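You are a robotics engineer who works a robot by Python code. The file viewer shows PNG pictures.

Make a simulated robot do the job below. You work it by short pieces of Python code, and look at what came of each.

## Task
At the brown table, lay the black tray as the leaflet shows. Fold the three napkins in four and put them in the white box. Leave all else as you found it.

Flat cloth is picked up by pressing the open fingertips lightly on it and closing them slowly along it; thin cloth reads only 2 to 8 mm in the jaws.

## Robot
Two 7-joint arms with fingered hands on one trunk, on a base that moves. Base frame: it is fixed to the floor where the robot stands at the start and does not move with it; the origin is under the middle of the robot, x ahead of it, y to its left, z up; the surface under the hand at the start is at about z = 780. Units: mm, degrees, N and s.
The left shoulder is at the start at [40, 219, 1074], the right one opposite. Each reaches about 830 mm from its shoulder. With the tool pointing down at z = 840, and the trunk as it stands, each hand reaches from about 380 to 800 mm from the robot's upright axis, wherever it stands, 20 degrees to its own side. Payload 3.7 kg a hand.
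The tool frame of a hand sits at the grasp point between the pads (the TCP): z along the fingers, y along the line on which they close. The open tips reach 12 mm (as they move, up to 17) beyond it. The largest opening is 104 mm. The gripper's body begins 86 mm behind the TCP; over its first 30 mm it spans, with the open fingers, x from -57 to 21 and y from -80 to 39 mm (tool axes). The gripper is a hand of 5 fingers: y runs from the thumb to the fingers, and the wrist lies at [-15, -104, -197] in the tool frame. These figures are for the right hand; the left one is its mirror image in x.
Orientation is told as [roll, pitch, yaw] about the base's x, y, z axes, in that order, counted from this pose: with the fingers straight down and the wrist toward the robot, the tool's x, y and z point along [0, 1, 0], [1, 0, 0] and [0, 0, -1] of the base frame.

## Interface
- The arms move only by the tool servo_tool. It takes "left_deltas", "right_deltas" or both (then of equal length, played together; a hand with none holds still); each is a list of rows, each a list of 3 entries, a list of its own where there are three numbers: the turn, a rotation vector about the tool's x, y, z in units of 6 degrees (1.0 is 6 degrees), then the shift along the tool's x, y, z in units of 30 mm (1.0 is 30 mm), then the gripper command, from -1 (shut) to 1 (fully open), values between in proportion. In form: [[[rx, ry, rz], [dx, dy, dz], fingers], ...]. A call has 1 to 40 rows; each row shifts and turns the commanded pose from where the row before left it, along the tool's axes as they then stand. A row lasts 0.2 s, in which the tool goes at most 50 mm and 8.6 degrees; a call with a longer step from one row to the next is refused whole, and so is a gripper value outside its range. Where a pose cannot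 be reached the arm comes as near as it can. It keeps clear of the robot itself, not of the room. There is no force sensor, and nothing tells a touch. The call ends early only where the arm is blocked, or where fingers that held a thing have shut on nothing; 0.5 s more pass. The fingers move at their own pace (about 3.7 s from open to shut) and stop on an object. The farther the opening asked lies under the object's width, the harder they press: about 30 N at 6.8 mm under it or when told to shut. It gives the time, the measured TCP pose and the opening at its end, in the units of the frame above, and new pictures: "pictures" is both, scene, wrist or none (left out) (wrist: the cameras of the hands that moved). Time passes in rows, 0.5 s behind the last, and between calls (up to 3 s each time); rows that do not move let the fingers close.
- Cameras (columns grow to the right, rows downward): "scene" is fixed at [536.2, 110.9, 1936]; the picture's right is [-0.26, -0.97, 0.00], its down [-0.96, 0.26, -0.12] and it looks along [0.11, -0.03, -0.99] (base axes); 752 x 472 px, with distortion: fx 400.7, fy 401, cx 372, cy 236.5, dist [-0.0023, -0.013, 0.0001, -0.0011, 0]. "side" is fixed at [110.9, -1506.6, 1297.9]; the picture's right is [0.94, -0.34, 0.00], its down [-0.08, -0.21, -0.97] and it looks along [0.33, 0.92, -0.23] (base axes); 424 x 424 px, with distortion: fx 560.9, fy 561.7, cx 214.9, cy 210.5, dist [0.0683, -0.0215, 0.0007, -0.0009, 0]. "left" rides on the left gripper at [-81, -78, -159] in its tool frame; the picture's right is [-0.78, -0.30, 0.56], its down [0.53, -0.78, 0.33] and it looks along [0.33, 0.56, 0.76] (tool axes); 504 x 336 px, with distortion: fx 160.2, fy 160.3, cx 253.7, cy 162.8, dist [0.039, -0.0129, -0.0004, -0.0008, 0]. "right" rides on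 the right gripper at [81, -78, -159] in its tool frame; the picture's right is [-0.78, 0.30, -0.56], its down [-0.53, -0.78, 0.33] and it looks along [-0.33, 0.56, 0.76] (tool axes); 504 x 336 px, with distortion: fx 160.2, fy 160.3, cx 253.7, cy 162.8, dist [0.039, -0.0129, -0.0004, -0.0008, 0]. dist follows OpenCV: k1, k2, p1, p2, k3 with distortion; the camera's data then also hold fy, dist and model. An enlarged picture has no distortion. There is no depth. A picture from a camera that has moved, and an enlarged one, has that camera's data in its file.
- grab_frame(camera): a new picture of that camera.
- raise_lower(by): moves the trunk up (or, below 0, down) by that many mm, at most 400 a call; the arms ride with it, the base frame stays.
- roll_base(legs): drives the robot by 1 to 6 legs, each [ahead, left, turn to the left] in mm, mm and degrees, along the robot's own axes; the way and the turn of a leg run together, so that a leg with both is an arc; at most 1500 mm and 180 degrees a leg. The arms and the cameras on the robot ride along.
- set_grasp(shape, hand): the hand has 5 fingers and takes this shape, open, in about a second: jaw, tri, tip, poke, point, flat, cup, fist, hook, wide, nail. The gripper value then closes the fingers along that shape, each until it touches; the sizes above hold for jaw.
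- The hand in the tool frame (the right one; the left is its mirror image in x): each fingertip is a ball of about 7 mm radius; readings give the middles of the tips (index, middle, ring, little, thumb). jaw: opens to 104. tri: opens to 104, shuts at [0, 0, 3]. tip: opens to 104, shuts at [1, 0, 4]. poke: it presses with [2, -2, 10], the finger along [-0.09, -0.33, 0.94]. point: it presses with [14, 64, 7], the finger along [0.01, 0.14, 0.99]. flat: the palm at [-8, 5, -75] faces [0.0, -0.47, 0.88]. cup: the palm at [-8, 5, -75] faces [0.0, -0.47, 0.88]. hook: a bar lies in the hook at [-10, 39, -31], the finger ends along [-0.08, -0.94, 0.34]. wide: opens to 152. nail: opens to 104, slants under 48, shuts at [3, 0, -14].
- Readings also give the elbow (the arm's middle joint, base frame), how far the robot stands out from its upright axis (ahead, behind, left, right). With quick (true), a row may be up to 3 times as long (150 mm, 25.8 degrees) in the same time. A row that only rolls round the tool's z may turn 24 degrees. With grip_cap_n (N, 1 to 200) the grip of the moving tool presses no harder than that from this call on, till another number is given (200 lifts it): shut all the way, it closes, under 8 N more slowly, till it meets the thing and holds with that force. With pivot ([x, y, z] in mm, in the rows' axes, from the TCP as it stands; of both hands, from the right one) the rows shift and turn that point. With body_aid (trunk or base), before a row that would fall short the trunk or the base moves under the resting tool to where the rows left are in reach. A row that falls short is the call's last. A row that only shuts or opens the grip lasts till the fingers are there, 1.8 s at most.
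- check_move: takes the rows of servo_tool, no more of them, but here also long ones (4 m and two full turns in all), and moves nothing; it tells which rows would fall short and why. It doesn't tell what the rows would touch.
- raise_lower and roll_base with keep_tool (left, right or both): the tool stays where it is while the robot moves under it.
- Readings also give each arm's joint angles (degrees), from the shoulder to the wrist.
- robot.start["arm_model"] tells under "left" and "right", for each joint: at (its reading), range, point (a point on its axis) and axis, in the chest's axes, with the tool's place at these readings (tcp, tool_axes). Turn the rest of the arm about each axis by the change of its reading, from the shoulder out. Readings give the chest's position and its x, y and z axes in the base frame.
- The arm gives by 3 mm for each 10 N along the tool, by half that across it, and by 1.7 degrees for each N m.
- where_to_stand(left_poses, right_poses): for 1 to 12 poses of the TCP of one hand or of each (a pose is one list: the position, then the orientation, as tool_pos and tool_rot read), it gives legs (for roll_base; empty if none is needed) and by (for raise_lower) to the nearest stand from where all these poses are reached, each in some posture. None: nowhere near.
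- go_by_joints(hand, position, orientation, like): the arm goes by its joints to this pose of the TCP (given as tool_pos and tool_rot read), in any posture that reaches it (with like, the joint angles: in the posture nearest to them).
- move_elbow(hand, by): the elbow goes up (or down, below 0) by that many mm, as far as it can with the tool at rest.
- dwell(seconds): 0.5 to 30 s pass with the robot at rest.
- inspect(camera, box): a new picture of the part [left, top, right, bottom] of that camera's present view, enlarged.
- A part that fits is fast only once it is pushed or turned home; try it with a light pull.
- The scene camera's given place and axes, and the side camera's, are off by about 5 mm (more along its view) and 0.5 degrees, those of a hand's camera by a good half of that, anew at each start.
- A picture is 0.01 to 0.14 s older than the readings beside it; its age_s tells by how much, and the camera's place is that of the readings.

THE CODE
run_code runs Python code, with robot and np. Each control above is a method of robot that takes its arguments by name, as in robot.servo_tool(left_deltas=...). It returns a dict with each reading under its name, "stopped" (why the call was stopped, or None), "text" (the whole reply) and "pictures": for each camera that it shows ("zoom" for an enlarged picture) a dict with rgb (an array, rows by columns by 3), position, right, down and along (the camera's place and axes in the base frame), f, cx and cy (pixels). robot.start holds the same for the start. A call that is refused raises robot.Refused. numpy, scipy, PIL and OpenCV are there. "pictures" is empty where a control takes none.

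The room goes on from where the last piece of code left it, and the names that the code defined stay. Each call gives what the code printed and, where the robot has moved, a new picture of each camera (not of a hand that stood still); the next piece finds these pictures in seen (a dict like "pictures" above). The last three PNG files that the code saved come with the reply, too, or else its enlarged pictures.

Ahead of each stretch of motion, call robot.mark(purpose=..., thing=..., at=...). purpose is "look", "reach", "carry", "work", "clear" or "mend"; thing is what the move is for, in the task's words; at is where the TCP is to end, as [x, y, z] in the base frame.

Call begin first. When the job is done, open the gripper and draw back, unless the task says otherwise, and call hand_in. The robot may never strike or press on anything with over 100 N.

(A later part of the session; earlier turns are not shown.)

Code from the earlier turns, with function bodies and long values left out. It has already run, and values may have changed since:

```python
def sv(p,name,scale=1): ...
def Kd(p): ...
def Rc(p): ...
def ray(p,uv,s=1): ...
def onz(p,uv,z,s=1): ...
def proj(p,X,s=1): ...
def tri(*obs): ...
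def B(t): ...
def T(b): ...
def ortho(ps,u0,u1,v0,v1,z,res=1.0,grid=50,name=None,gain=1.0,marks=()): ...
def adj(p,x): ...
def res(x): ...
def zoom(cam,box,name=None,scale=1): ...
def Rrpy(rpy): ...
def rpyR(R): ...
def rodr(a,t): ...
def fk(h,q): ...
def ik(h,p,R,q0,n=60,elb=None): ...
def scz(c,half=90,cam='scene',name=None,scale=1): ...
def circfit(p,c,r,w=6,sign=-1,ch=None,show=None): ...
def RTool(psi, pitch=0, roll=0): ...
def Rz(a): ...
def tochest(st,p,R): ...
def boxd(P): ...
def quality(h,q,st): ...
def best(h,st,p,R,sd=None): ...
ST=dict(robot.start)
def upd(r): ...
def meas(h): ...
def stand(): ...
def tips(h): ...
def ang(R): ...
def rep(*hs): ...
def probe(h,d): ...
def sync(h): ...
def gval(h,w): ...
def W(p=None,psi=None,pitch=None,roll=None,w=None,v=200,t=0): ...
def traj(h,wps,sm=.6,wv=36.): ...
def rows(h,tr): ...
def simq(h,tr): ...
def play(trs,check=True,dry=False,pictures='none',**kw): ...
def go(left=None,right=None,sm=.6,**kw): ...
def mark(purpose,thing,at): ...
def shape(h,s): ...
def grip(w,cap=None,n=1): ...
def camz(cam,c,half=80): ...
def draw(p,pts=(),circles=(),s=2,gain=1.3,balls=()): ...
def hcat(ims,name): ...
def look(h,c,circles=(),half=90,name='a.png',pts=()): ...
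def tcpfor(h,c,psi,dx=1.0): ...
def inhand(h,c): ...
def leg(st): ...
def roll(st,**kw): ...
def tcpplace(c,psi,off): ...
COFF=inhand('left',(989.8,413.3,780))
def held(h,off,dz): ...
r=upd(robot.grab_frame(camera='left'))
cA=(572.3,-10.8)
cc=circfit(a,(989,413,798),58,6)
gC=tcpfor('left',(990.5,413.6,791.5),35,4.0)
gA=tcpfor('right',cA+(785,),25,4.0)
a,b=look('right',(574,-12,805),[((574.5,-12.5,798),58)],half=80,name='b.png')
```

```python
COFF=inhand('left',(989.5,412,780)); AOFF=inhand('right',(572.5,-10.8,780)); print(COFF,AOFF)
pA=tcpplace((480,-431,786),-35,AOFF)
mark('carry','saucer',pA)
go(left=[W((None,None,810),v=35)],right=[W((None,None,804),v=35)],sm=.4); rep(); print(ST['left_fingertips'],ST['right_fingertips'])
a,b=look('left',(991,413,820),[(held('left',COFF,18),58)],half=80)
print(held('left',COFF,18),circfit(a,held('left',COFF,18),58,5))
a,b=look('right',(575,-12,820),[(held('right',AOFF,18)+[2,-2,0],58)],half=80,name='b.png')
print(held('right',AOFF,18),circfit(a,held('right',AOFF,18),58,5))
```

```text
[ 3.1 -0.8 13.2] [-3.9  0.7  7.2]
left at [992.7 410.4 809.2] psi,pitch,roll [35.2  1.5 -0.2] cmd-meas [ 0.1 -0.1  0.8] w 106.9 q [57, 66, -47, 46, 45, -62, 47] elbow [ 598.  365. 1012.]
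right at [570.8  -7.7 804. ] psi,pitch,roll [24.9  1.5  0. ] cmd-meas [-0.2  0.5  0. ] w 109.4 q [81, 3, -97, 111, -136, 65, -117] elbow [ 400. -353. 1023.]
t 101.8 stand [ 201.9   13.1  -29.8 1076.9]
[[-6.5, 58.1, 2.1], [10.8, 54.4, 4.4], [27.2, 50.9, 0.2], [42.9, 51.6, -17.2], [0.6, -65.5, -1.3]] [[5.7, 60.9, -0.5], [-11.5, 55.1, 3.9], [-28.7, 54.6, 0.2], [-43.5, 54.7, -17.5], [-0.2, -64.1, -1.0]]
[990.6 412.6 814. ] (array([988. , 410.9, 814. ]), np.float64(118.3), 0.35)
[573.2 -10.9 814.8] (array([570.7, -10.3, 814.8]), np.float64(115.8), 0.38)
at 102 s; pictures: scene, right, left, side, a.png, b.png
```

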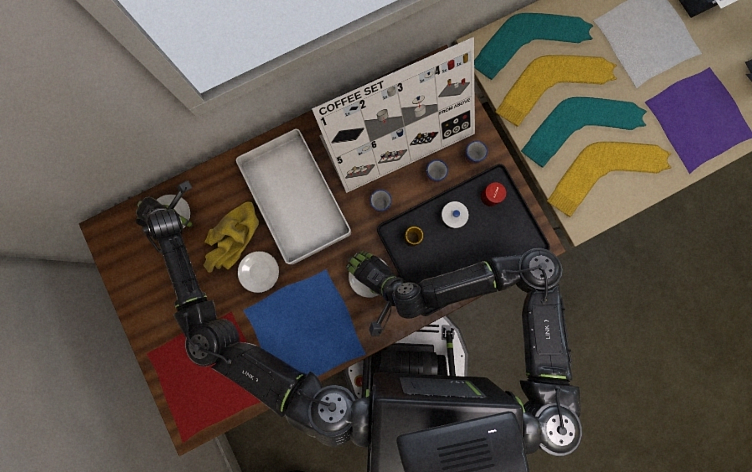

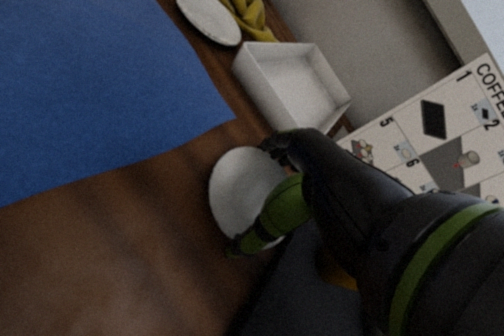

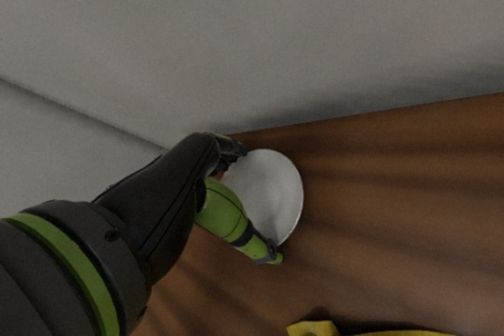

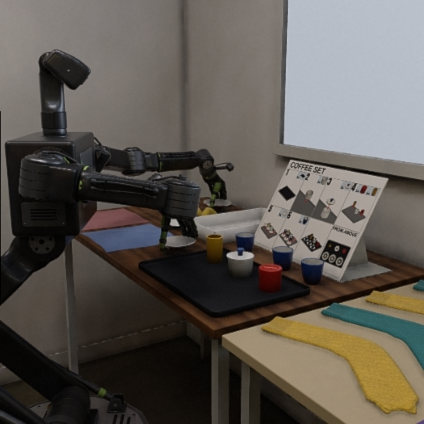

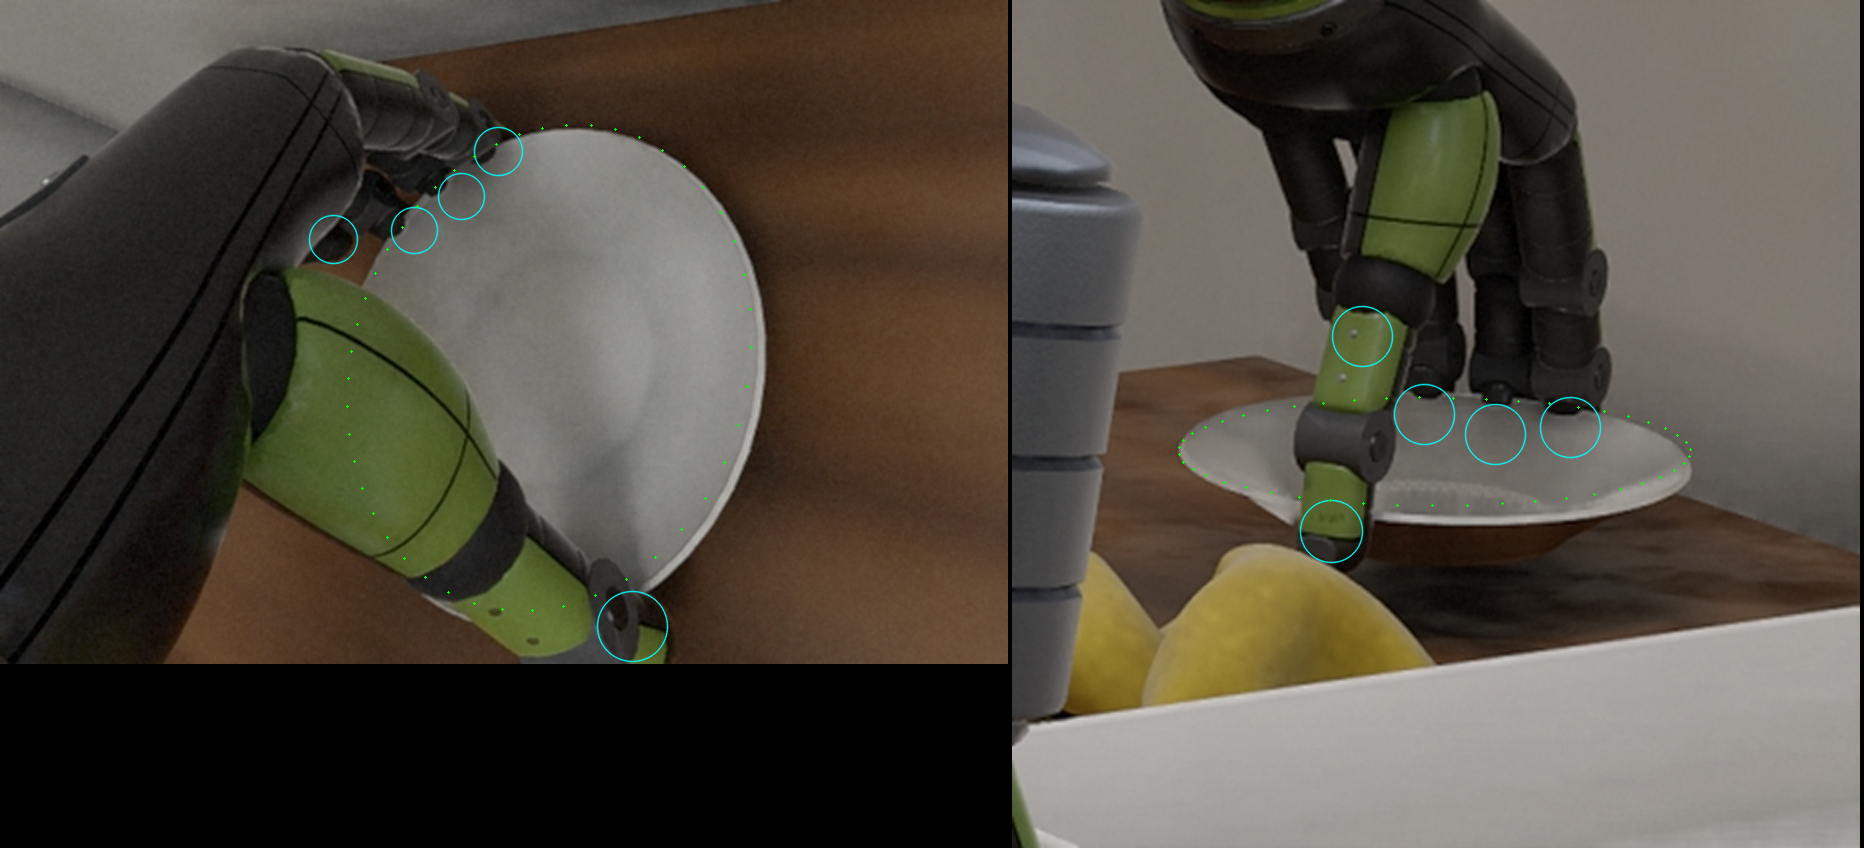

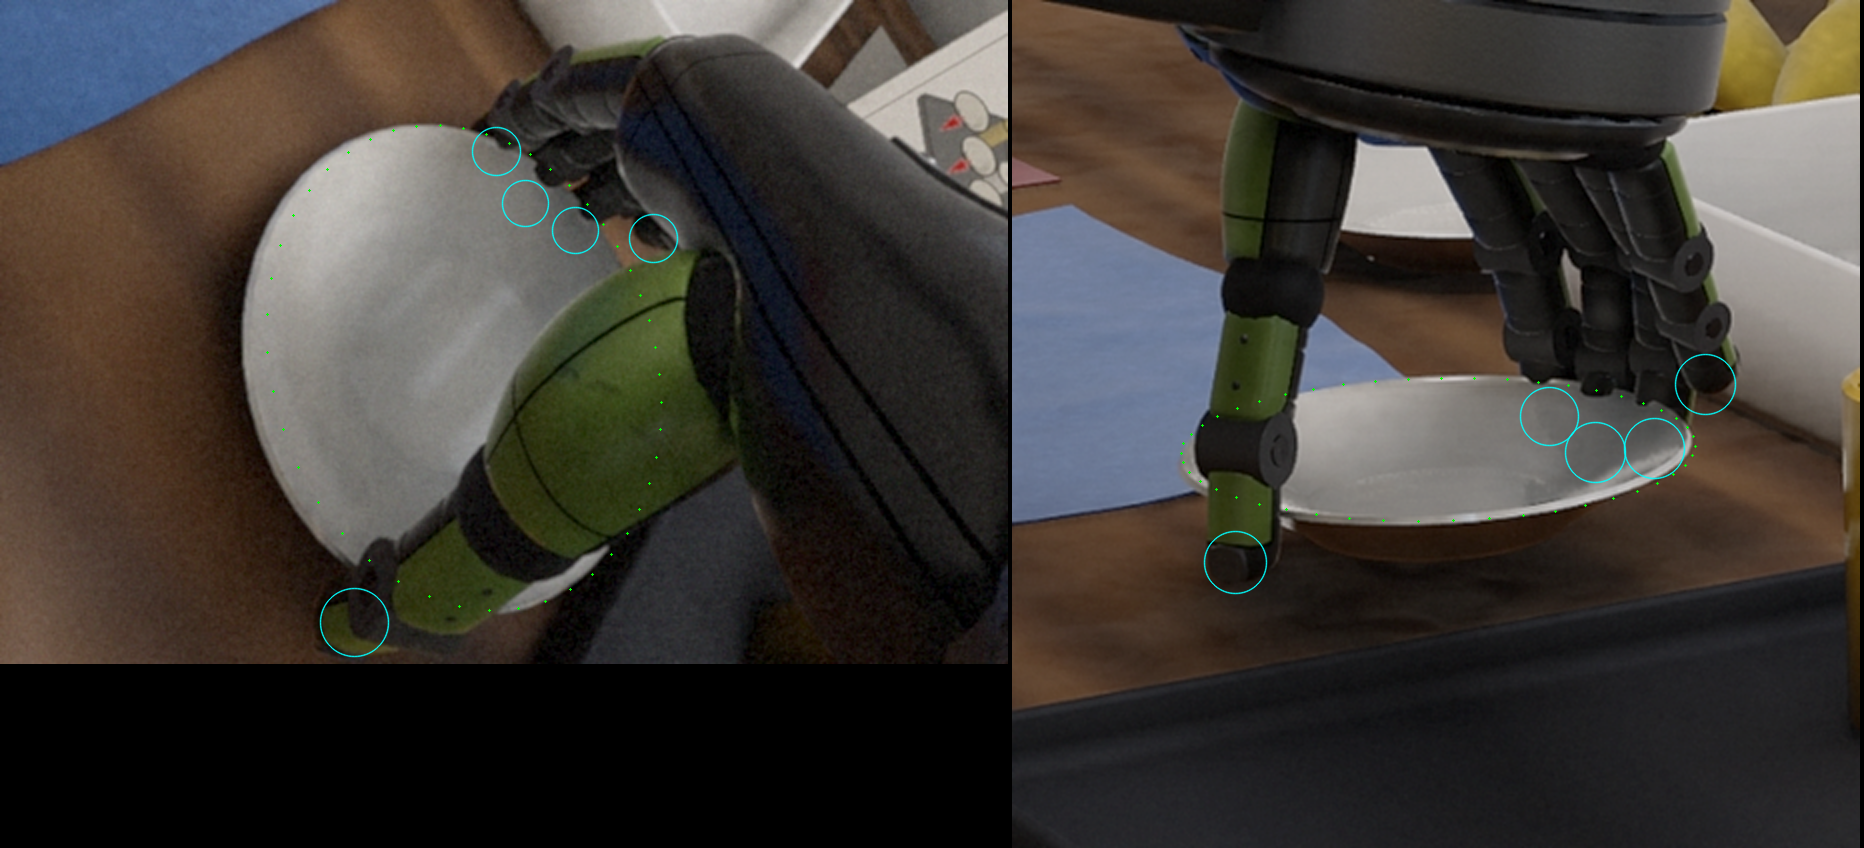

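```python
def tcpplace(c,psi,off,pitch=0): return np.array(c,float)-RTool(psi,pitch)@off
pA=tcpplace((478,-430,786),-35,AOFF,1.5)
wr=[W((None,None,828),v=70),W((500,-40,832),15,v=150),W((488,-200,832),-8,v=170),W((pA[0],pA[1],828),-35,v=170),W(pA+[0,0,14],v=50)]
wl=[W((None,None,865),v=70),W((780,380,870),15,v=160),W((590,220,860),-15,v=160),W((540,60,842),-40,v=160)]
mark('carry','saucer',pA)
go(left=wl,right=wr,sm=.8,dry=True); go(left=wl,right=wr,sm=.8); rep(); print(ST['left_fingertips'],ST['right_fingertips'])
a,b=look('left',held('left',COFF,18),[(held('left',COFF,18),58)],half=80)
a,b=look('right',(480,-431,815),[((480,-431,818),58)],half=90,name='b.png')
print(held('right',AOFF,18),circfit(a,held('right',AOFF,18),58,5))
```

```text
left 28 rows; sim (array([-28., 144.,  -1., 141.,  38., -15., 104.]), array([   3. ,  150.4, 1012.4]), np.float64(77.6))
right 28 rows; sim (array([  81.,   63.,  -96.,  124., -139.,   69., -102.]), array([   6.1,   82. , 1024.2]), np.float64(0.1))
left hand would fall short: row 19, 20, 21, 22, 23, 24, 25 (row 19: joint 4 at its end (1 is at the shoulder); short by 29.0 mm and 3.0 degrees; the last pose is in reach with the trunk moved by -250.0 mm; with body_aid the robot looks for a place from which the rows are in reach)
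left 
Traceback (most recent call last):
  File "code37", line 7, in <module>
    go(left=wl,right=wr,sm=.8,dry=True); go(left=wl,right=wr,sm=.8); rep(); print(ST['left_fingertips'],ST['right_fingertips'])
                                         ~~^^^^^^^^^^^^^^^^^^^^^^^^
  File "code15", line 57, in go
    return play({h:traj(h,w,sm) for h,w in (('left',left),('right',right)) if w},**kw)
  File "code15", line 48, in play
    if 'fall short' in c['text']: raise RuntimeError(c['text'])
                                  ^^^^^^^^^^^^^^^^^^^^^^^^^^^^^
RuntimeError: left hand would fall short: row 19, 20, 21, 22, 23, 24, 25 (row 19: joint 4 at its end (1 is at the shoulder); short by 29.0 mm and 3.0 degrees; the last pose is in reach with the trunk moved by -250.0 mm; with body_aid the robot looks for a place from which the rows are in reach)
left fingertips at the last pose, as now bent (base frame): [[564.0, 140.0, 841.0], [568.0, 157.0, 839.0], [573.0, 174.0, 843.0], [580.0, 187.0, 860.0], [456.0, 203.0, 841.0]]
right fingertips at the last pose, as now bent (base frame): [[618.0, -333.0, 808.0], [606.0, -347.0, 804.0], [599.0, -362.0, 808.0], [592.0, -376.0, 825.0], [500.0, -291.0, 806.0]]
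at 102 s; pictures: scene, side
```

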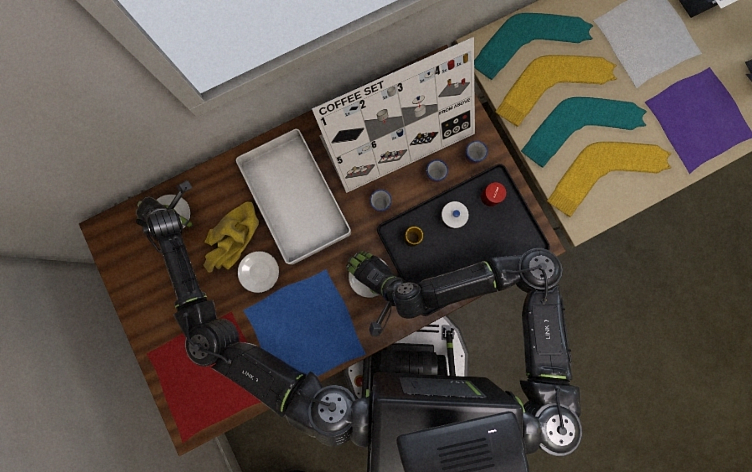

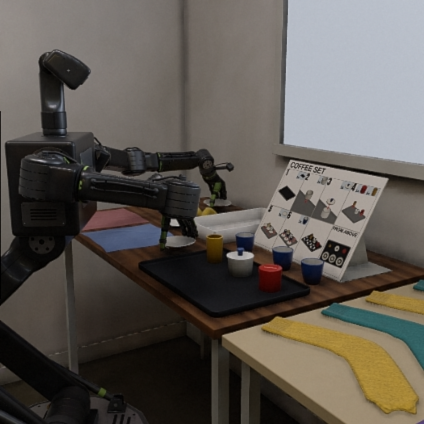

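```python
wl=[W((None,None,865),v=70),W((830,330,872),15,v=160),W((730,150,878),-12,v=160),W((690,50,885),-25,v=160)]
go(left=wl,right=wr,sm=.8,dry=True); go(left=wl,right=wr,sm=.8); rep(); print(ST['left_fingertips'],ST['right_fingertips'])
a,b=look('left',held('left',COFF,18),[(held('left',COFF,18),58)],half=80)
a,b=look('right',(480,-431,815),[((480,-431,818),58)],half=90,name='b.png')
print(held('right',AOFF,18),circfit(a,held('right',AOFF,18),58,5))
```

```text
left 24 rows; sim (array([ 49.,  73., -44., 137.,  53., -84.,  62.]), array([   7.5,  196.9, 1012.4]), np.float64(0.3))
right 24 rows; sim (array([  81.,   63.,  -96.,  124., -139.,   69., -102.]), array([   6.1,   82. , 1024.2]), np.float64(0.1))
every row is in reach
left 
left at [689.3  50.5 884.3] psi,pitch,roll [-24.8   1.5  -0.2] cmd-meas [ 0.7 -0.5  0.7] w 110.7 q [50, 74, -45, 138, 53, -84, 63] elbow [ 573.  398. 1022.]
right at [ 479.5 -426.1  807.1] psi,pitch,roll [-35.    1.4  -0.1] cmd-meas [ 0.1 -0.1  0.1] w 109.6 q [80, 64, -94, 125, -139, 70, -103] elbow [ 126. -515. 1048.]
t 107.5 stand [ 201.9   13.   -29.8 1076.8]
[[-5.8, 58.1, 2.4], [9.4, 53.5, 4.3], [28.1, 50.6, 0.9], [42.8, 58.5, -20.7], [-0.1, -67.1, -2.2]] [[5.7, 60.9, -0.5], [-11.5, 55.1, 3.9], [-27.3, 55.3, -0.1], [-43.5, 54.7, -17.5], [1.5, -64.0, -1.2]]
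[ 477.9 -429.9  817.9] (array([ 477.8, -427. ,  817.9]), np.float64(115.6), 0.49)
at 108 s; pictures: scene, right, left, side, a.png, b.png
```

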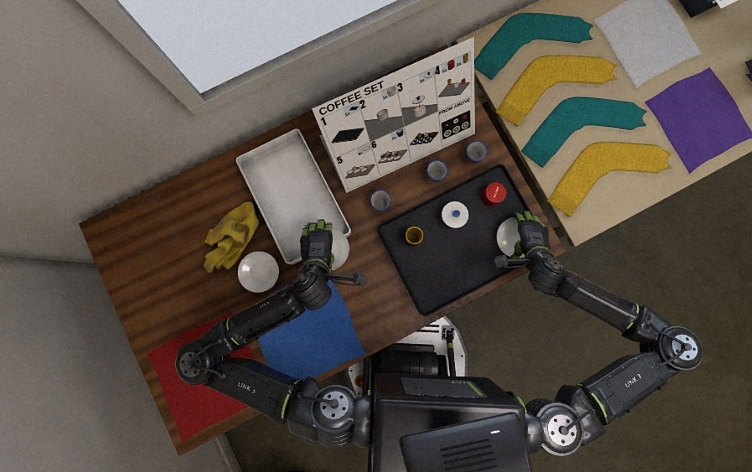

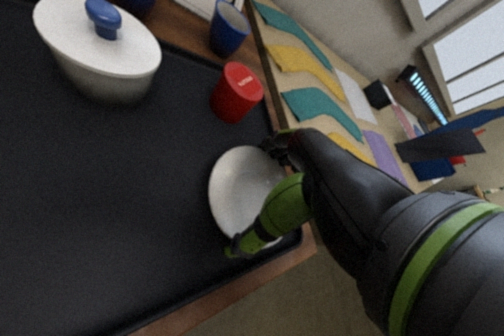

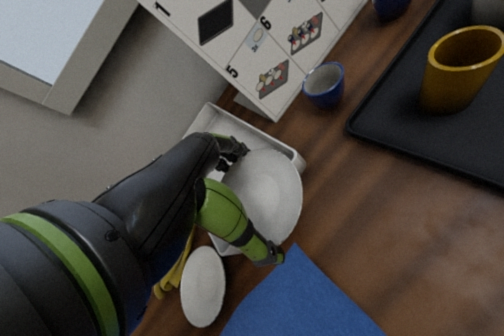

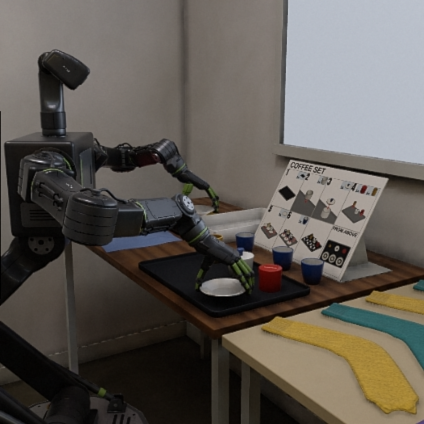

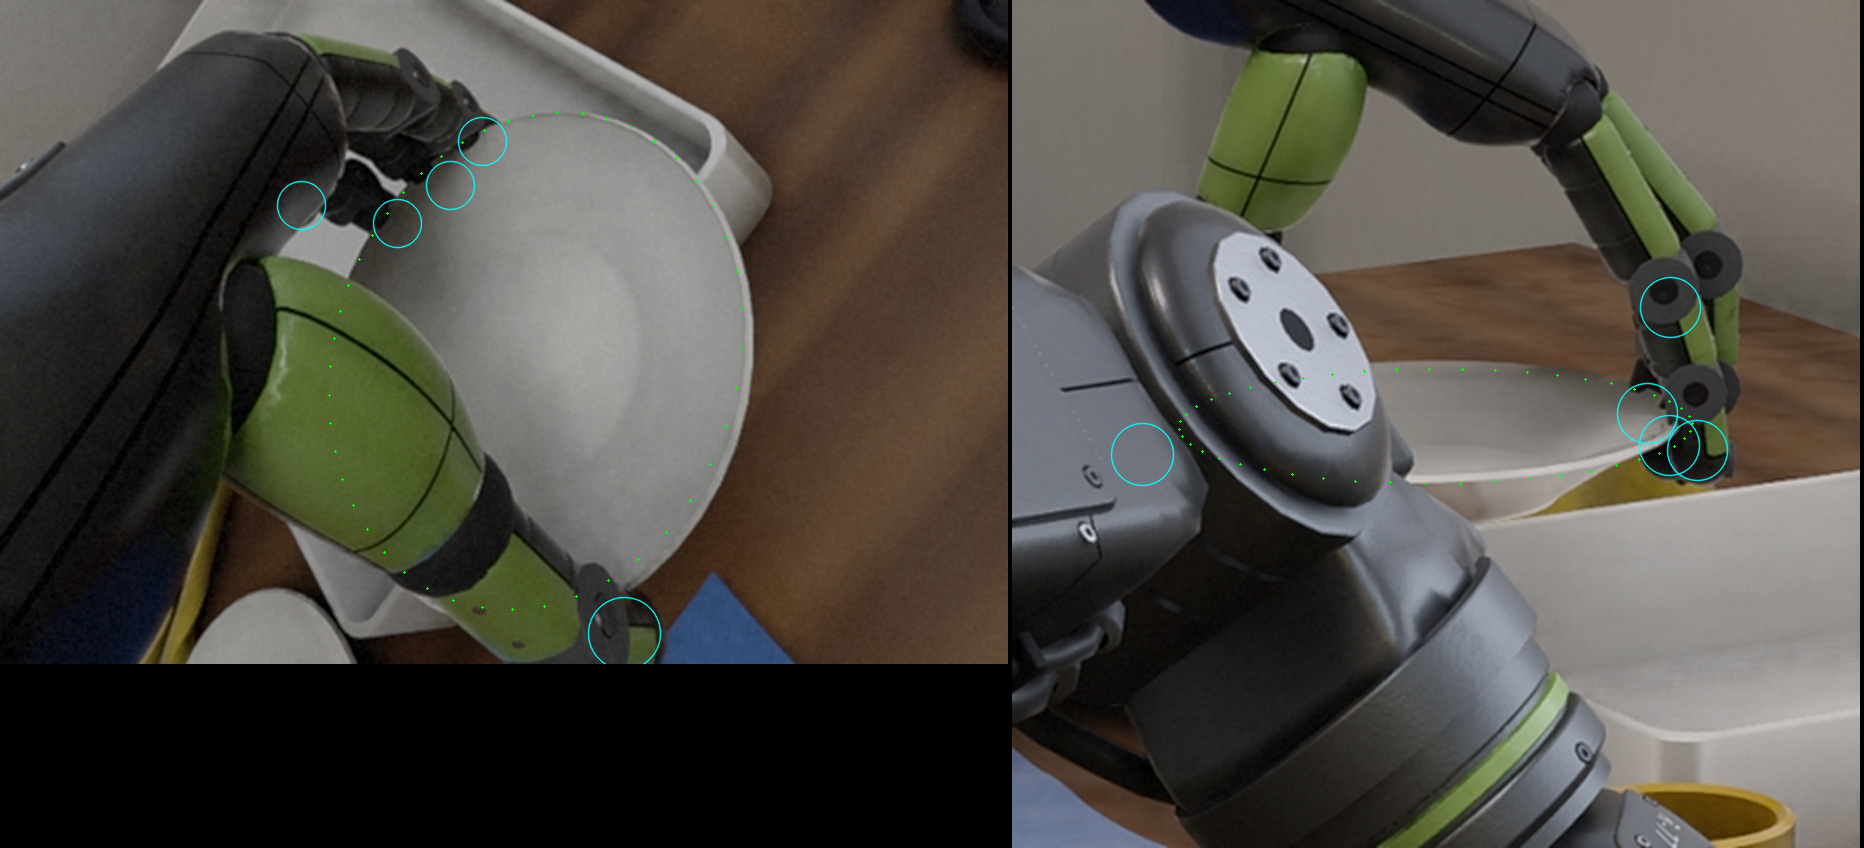

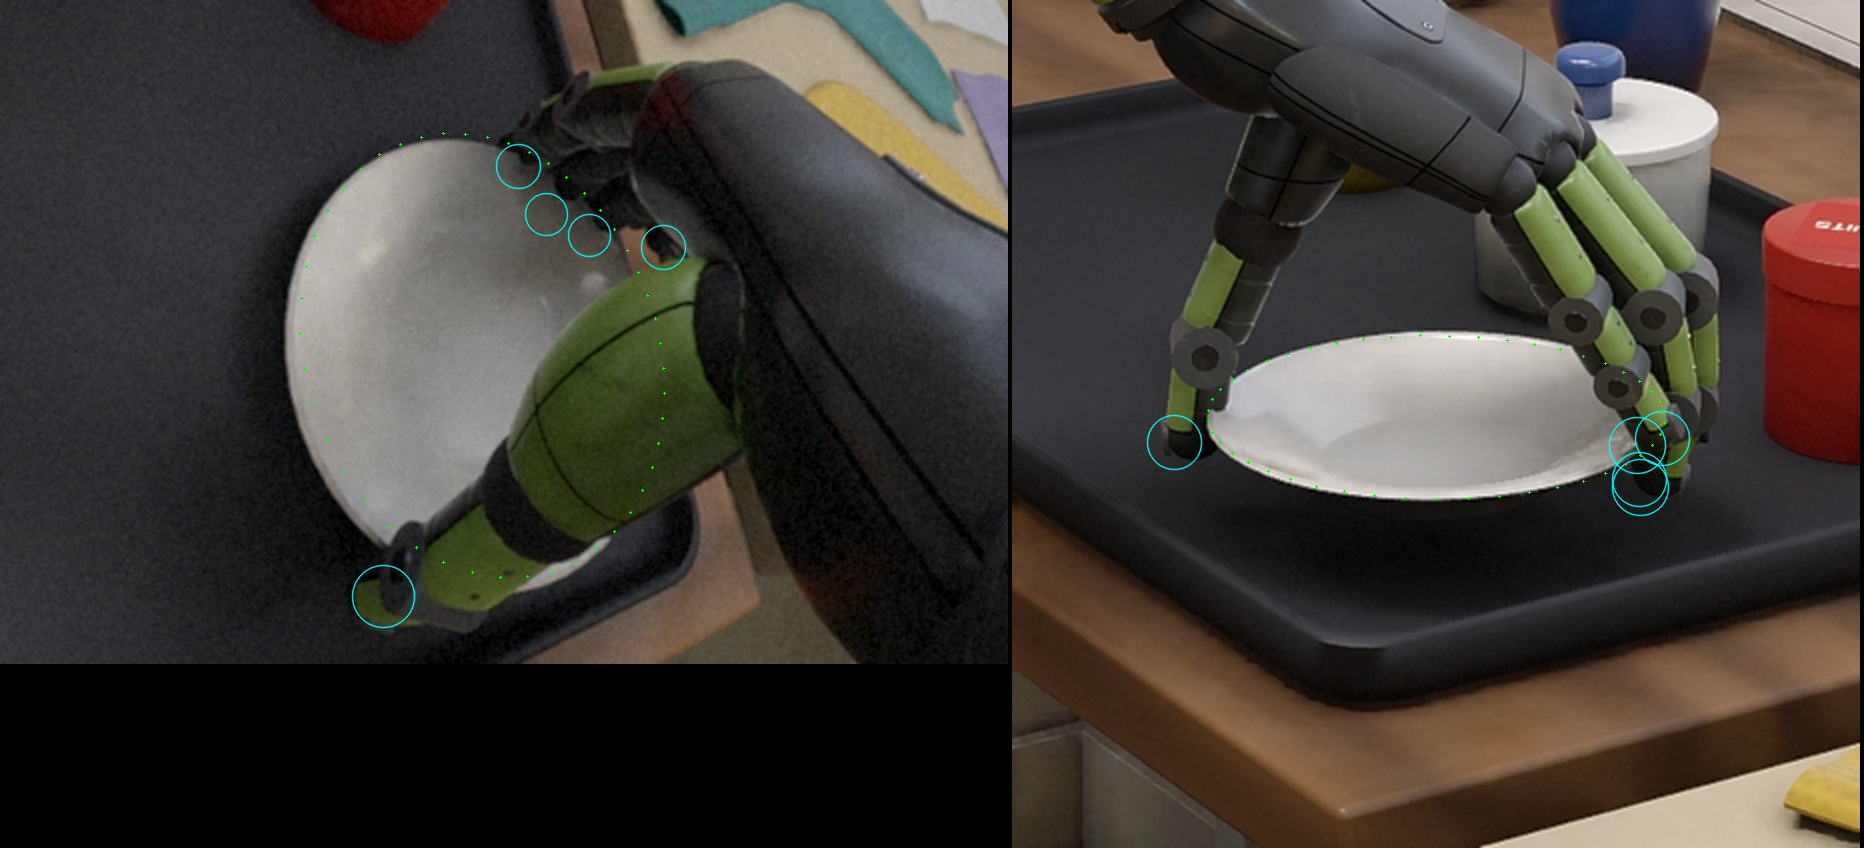

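```python
go(right=[W(pA+[0,0,-0.8],v=28)],sm=.4); rep('right')
mark('clear','saucer',(480,-426,860))
grip({'right':128})
pC=tcpplace((481,-301,786),-50,COFF+[-1,-1.5,0],1.5)
wr=[W((None,None,885),v=100),W((620,-460,925),-22,0,w=110,v=160)]
wl=[W(t=.6),W((600,-110,905),-40,v=150),W((490,-270,895),-50,v=150),W((pC[0],pC[1],860),v=110),W(pC+[0,0,15],v=70)]
mark('carry','saucer',pC)
go(left=wl,right=wr,sm=.7,dry=True); go(left=wl,right=wr,sm=.7); rep(); print(ST['left_fingertips'])
a,b=look('left',(480,-301,815),[((480,-301,819),58),((480,-431,804),58)],half=100)
print(held('left',COFF,18),circfit(a,held('left',COFF,18),58,5))
print(circfit(scz((480,-431,804)),(480,-431,804),58,5))
```

```text
right at [ 480.  -425.6  792.7] psi,pitch,roll [-34.9   1.4  -0.1] cmd-meas [-0.5 -0.6 -0.3] w 109.9 q [78, 63, -95, 124, -142, 69, -102] elbow [ 129. -514. 1042.]
t 108.7 stand [ 201.9   13.1  -29.8 1076.9]
left 25 rows; sim (array([ 63.,   0., -79., 104.,  28., -95.,  71.]), array([  6.2,  90.3, 938.2]), np.float64(0.3))
right 25 rows; sim (array([  93.,   44.,  -86.,   90., -112.,   67., -138.]), array([  18. ,  173. , 1041.9]), np.float64(0.1))
every row is in reach
left 
left at [ 480.6 -303.7  813.6] psi,pitch,roll [-50.    1.5  -0.1] cmd-meas [ 0.1 -0.2  0.6] w 110.2 q [72, 2, -87, 106, 35, -90, 80] elbow [603.  21. 980.]
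right at [ 620.2 -460.1  924.4] psi,pitch,roll [-22.1   0.1  -0.3] cmd-meas [-0.2  0.1  0.6] w 111.5 q [94, 44, -87, 91, -112, 67, -137] elbow [ 232. -498. 1094.]
t 116.1 stand [ 201.9   13.1  -29.8 1077.1]
[[-7.5, 58.7, 2.1], [11.3, 52.3, 3.0], [28.1, 51.5, 0.3], [42.8, 58.5, -20.7], [-1.4, -64.5, -1.9]]
[ 482.6 -301.3  818.4] (array([ 482.8, -299. ,  818.4]), np.float64(122.5), 0.6)
(array([ 480.6, -430.8,  804. ]), np.float64(116.3), 0.07)
at 116 s; pictures: scene, right, left, side, a.png
```

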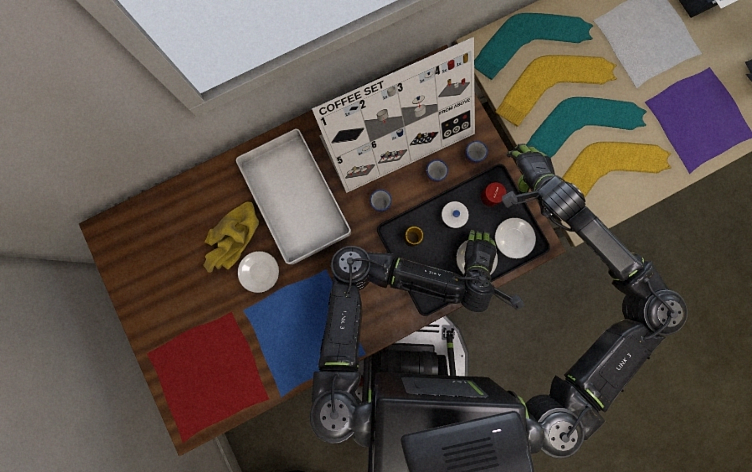

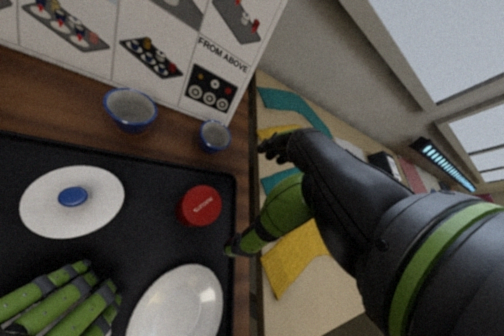

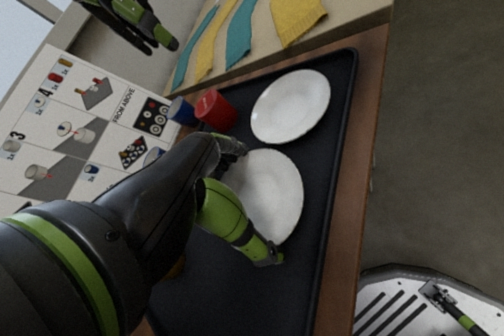

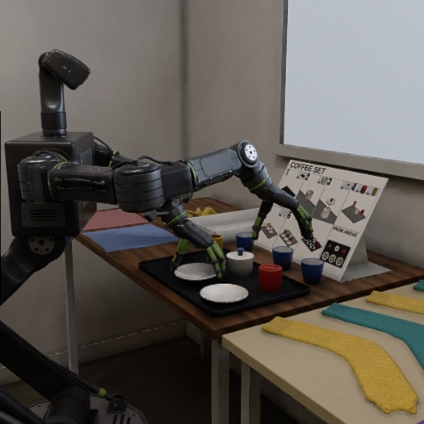

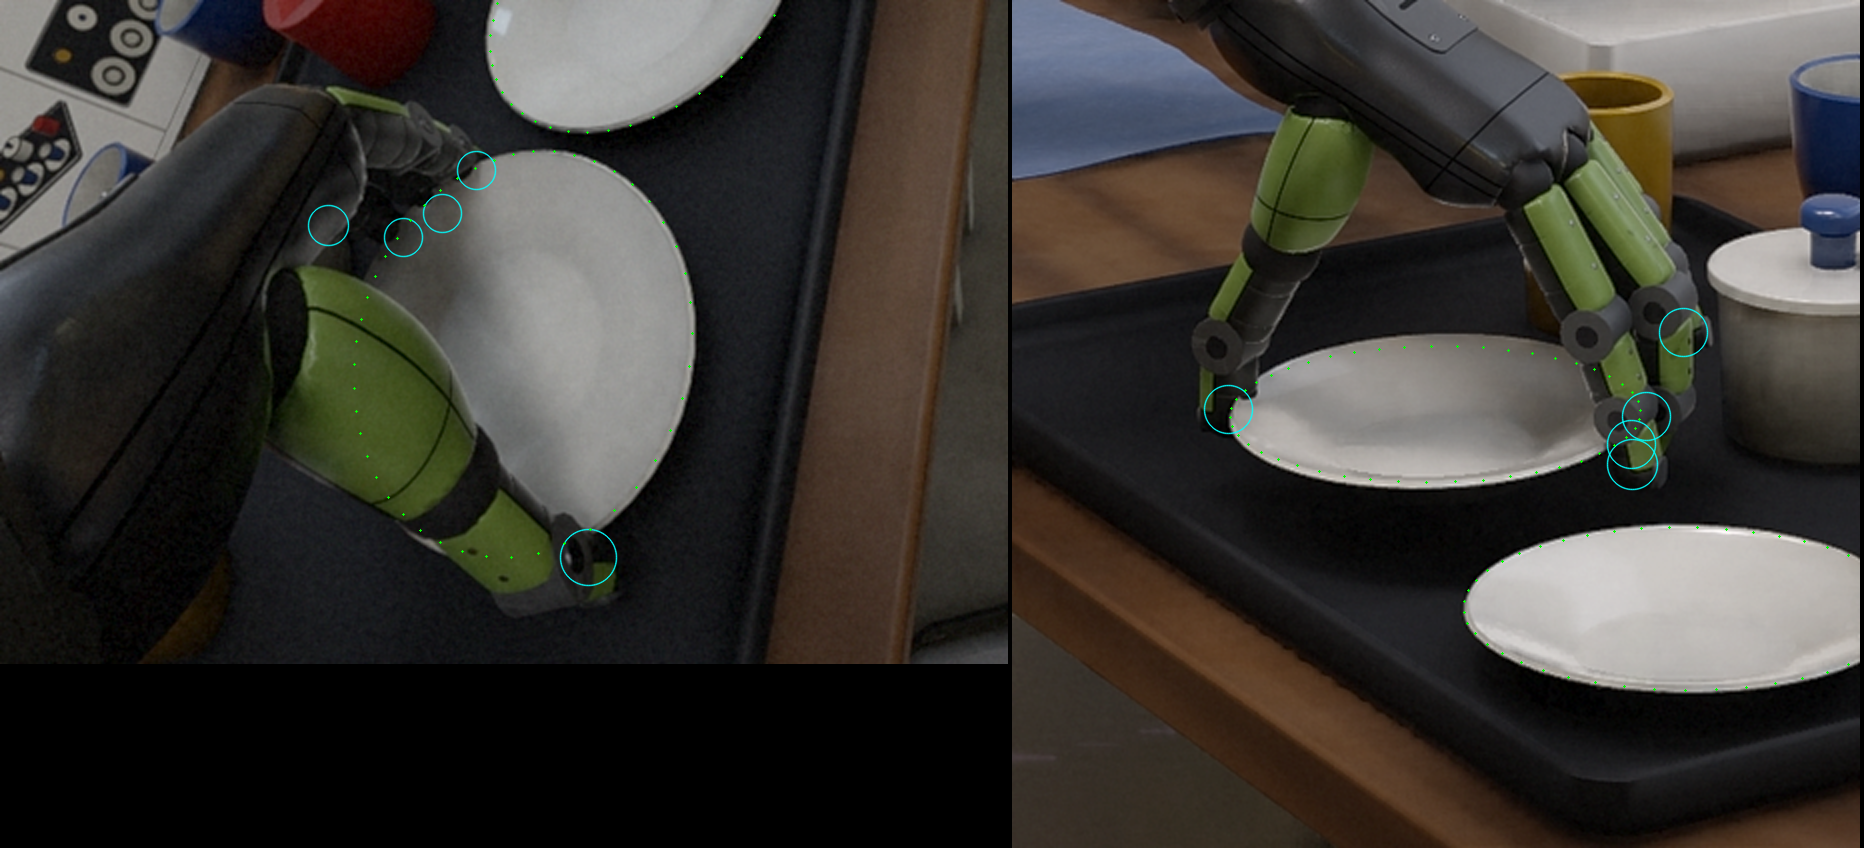

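```python
go(left=[W(pC+[0,0,-1.5],v=28)],sm=.4); rep('left')
mark('clear','saucer',(481,-303,880))
grip({'left':128})
gB=tcpfor('left',(730.1,259.6,791.5),-18,4.0)
wl=[W((None,None,900),v=110),W((600,-110,915),-40,v=200),W((705,80,900),-25,w=136,v=200),W((gB[0],gB[1],875),-18,v=200),W((gB[0],gB[1],825),v=90)]
mark('reach','saucer',gB)
go(left=wl,dry=True); go(left=wl); rep('left')
a,b=look('left',(730,260,810),[((730.1,259.6,798),58)],half=110)
print(circfit(a,(730,260,798),58,5)); print(circfit(scz((480,-301,804)),(480,-301,804),58,5))
yn3=camz('left',(850,300,795),130); sv(draw(yn3,s=3),'b.png')
```

```text
left at [ 480.3 -303.1  798. ] psi,pitch,roll [-49.9   1.5  -0.1] cmd-meas [ 0.4 -0.8 -0.3] w 110.2 q [71, 2, -89, 105, 34, -89, 81] elbow [602.  23. 976.]
t 117.4 stand [ 201.9   13.1  -29.8 1078. ]
left 27 rows; sim (array([ 60., 111., -81., 125.,  58., -37.,  46.]), array([  6.4,  98.8, 978. ]), np.float64(0.3))
every row is in reach
left 
left at [728.7 255.8 825.4] psi,pitch,roll [-18.1   1.5  -0.1] cmd-meas [ 0.2  0.  -0.4] w 134.7 q [66, 111, -85, 126, 59, -39, 44] elbow [ 422.  488. 1118.]
t 125.0 stand [ 201.9   13.1  -29.8 1076.8]
(array([731.2, 259.7, 798. ]), np.float64(119.0), 0.24)
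(array([ 479.4, -300.2,  804. ]), np.float64(116.2), 0.05)
at 125 s; pictures: scene, left, side, a.png, b.png
```

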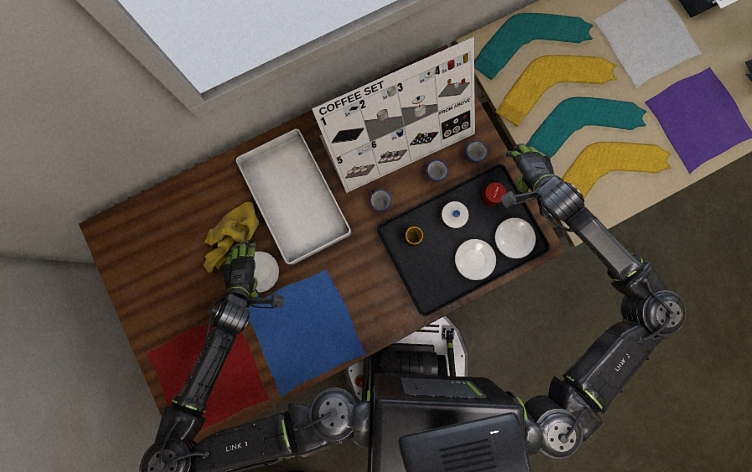

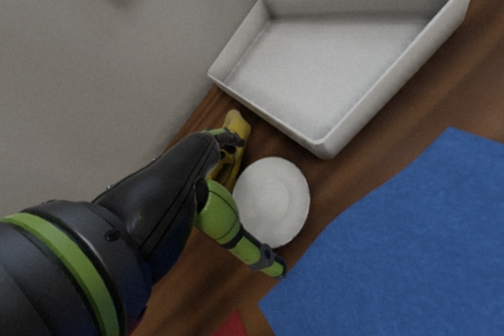

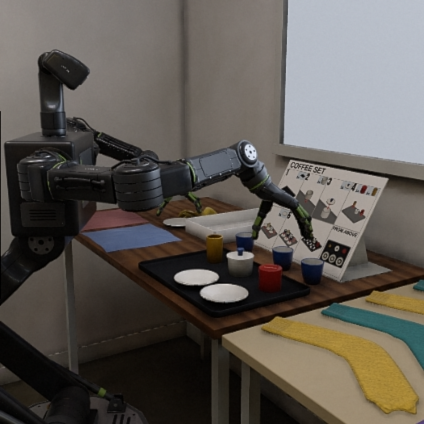

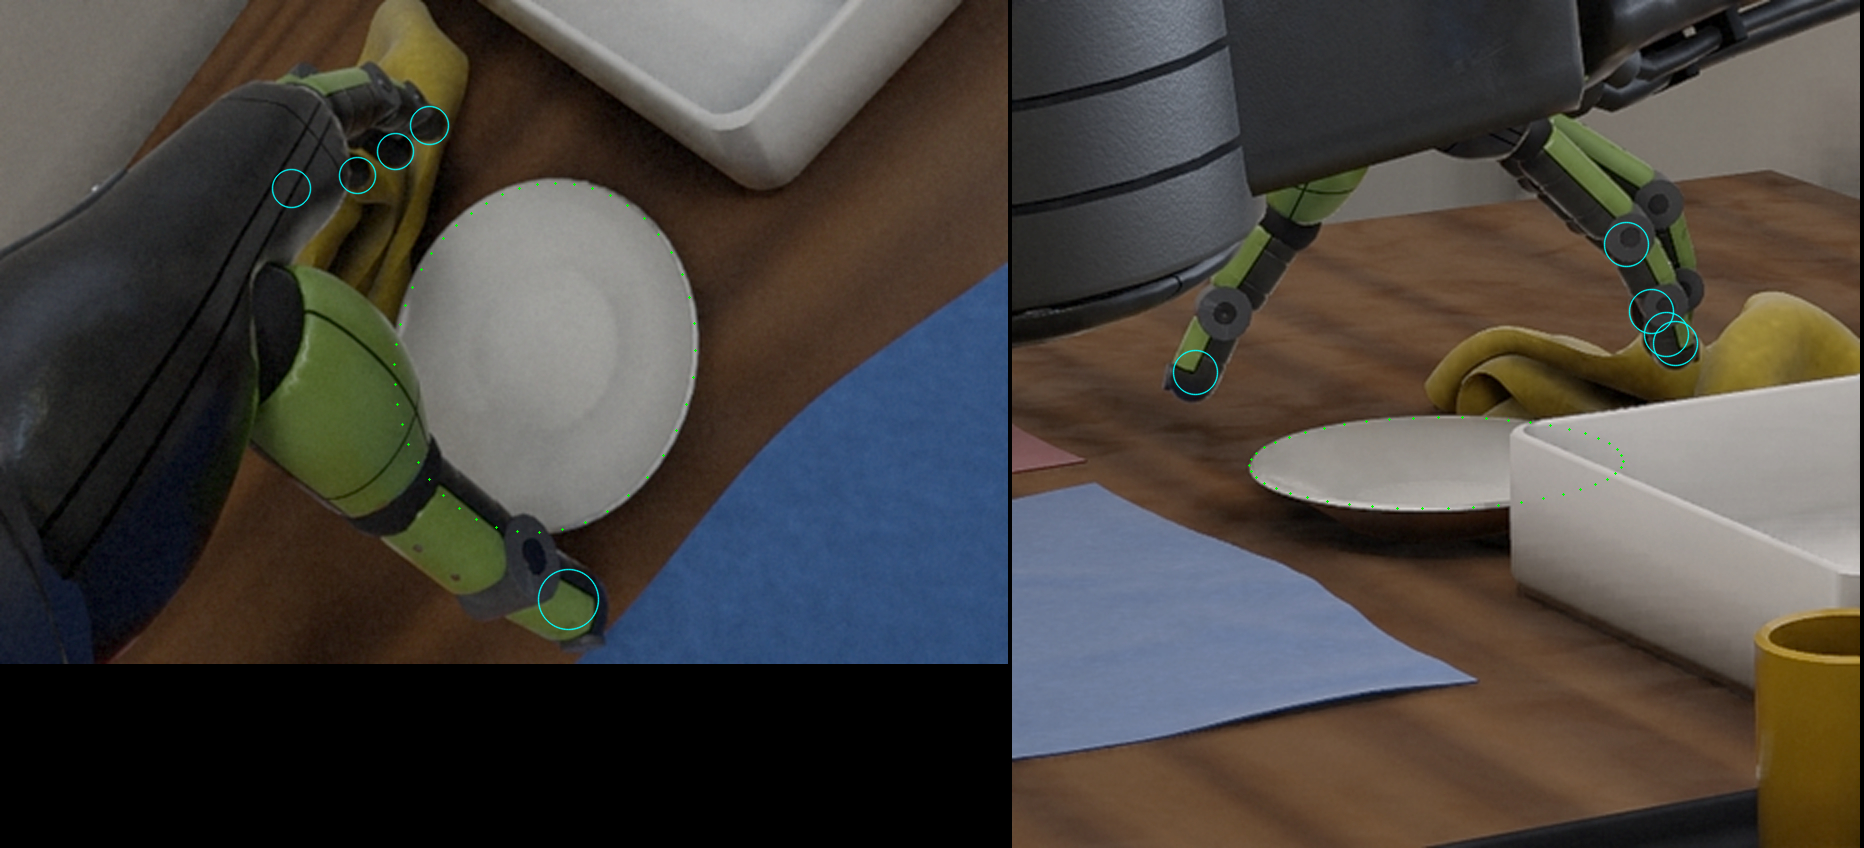

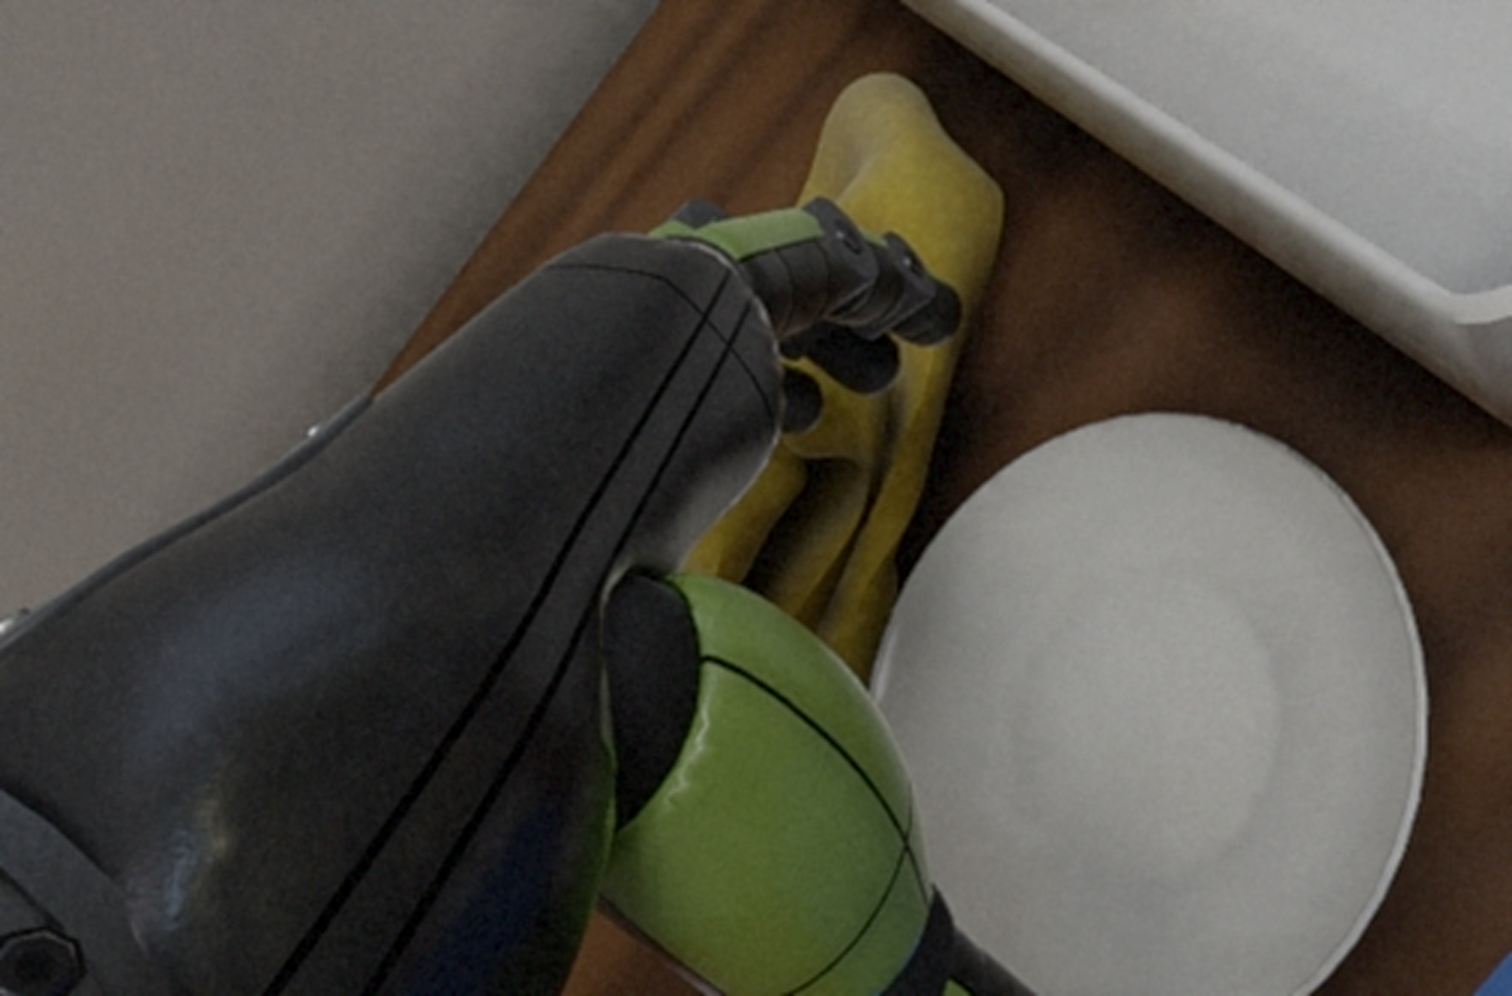

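```python
gB=tcpfor('left',(731.2,259.4,790.5),-18,3.5)
mark('reach','saucer',gB)
go(left=[W(gB,w=128,v=50)],sm=.4)
grip({'left':0},cap=12); rep('left'); print(ST['left_fingertips'])
SOFF=inhand('left',(730,259.8,780)); print(SOFF)
pB=tcpplace((481.5,-171,786),-55,SOFF,1.5)
mark('carry','saucer',pB)
go(left=[W((None,None,812),v=40)],sm=.4); rep('left'); print(ST['left_fingertips'])
a,b=look('left',held('left',SOFF,18),[(held('left',SOFF,18),58)],half=80)
wl=[W((None,None,872),v=80),W((700,70,890),-27,v=160),W((580,-90,905),-45,v=160),W((pB[0],pB[1],885),-55,v=140),W(pB+[0,0,15],v=80)]
go(left=wl,sm=.7,dry=True)
```

```text
left at [730.2 256.1 792. ] psi,pitch,roll [-18.1   1.6  -0.1] cmd-meas [-0.1 -0.  -1.5] w 114.8 q [65, 109, -91, 124, 50, -35, 50] elbow [ 434.  485. 1111.]
t 128.3 stand [ 201.9   13.1  -29.8 1076.9]
[[-6.2, 63.8, -0.9], [11.2, 58.9, 3.0], [27.7, 58.7, 0.2], [42.6, 54.8, -17.8], [-0.4, -60.4, -0.5]]
[ 3.5 -1.7 12. ]
left at [729.8 256.6 812.6] psi,pitch,roll [-18.    1.4  -0.1] cmd-meas [ 0.3 -0.5 -0.6] w 110.4 q [68, 110, -89, 125, 56, -38, 46] elbow [ 426.  487. 1113.]
t 129.6 stand [ 201.9   13.1  -29.8 1077.2]
[[-5.0, 63.2, -0.1], [10.2, 59.3, 4.2], [26.2, 59.1, 0.0], [42.6, 54.8, -17.8], [0.1, -62.7, -0.1]]
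left 29 rows; sim (array([ 71.,  22., -90., 133.,  34., -92.,  82.]), array([  3.5, 120. , 979.6]), np.float64(0.3))
every row is in reach
left
at 130 s; pictures: scene, left, side, a.png
```

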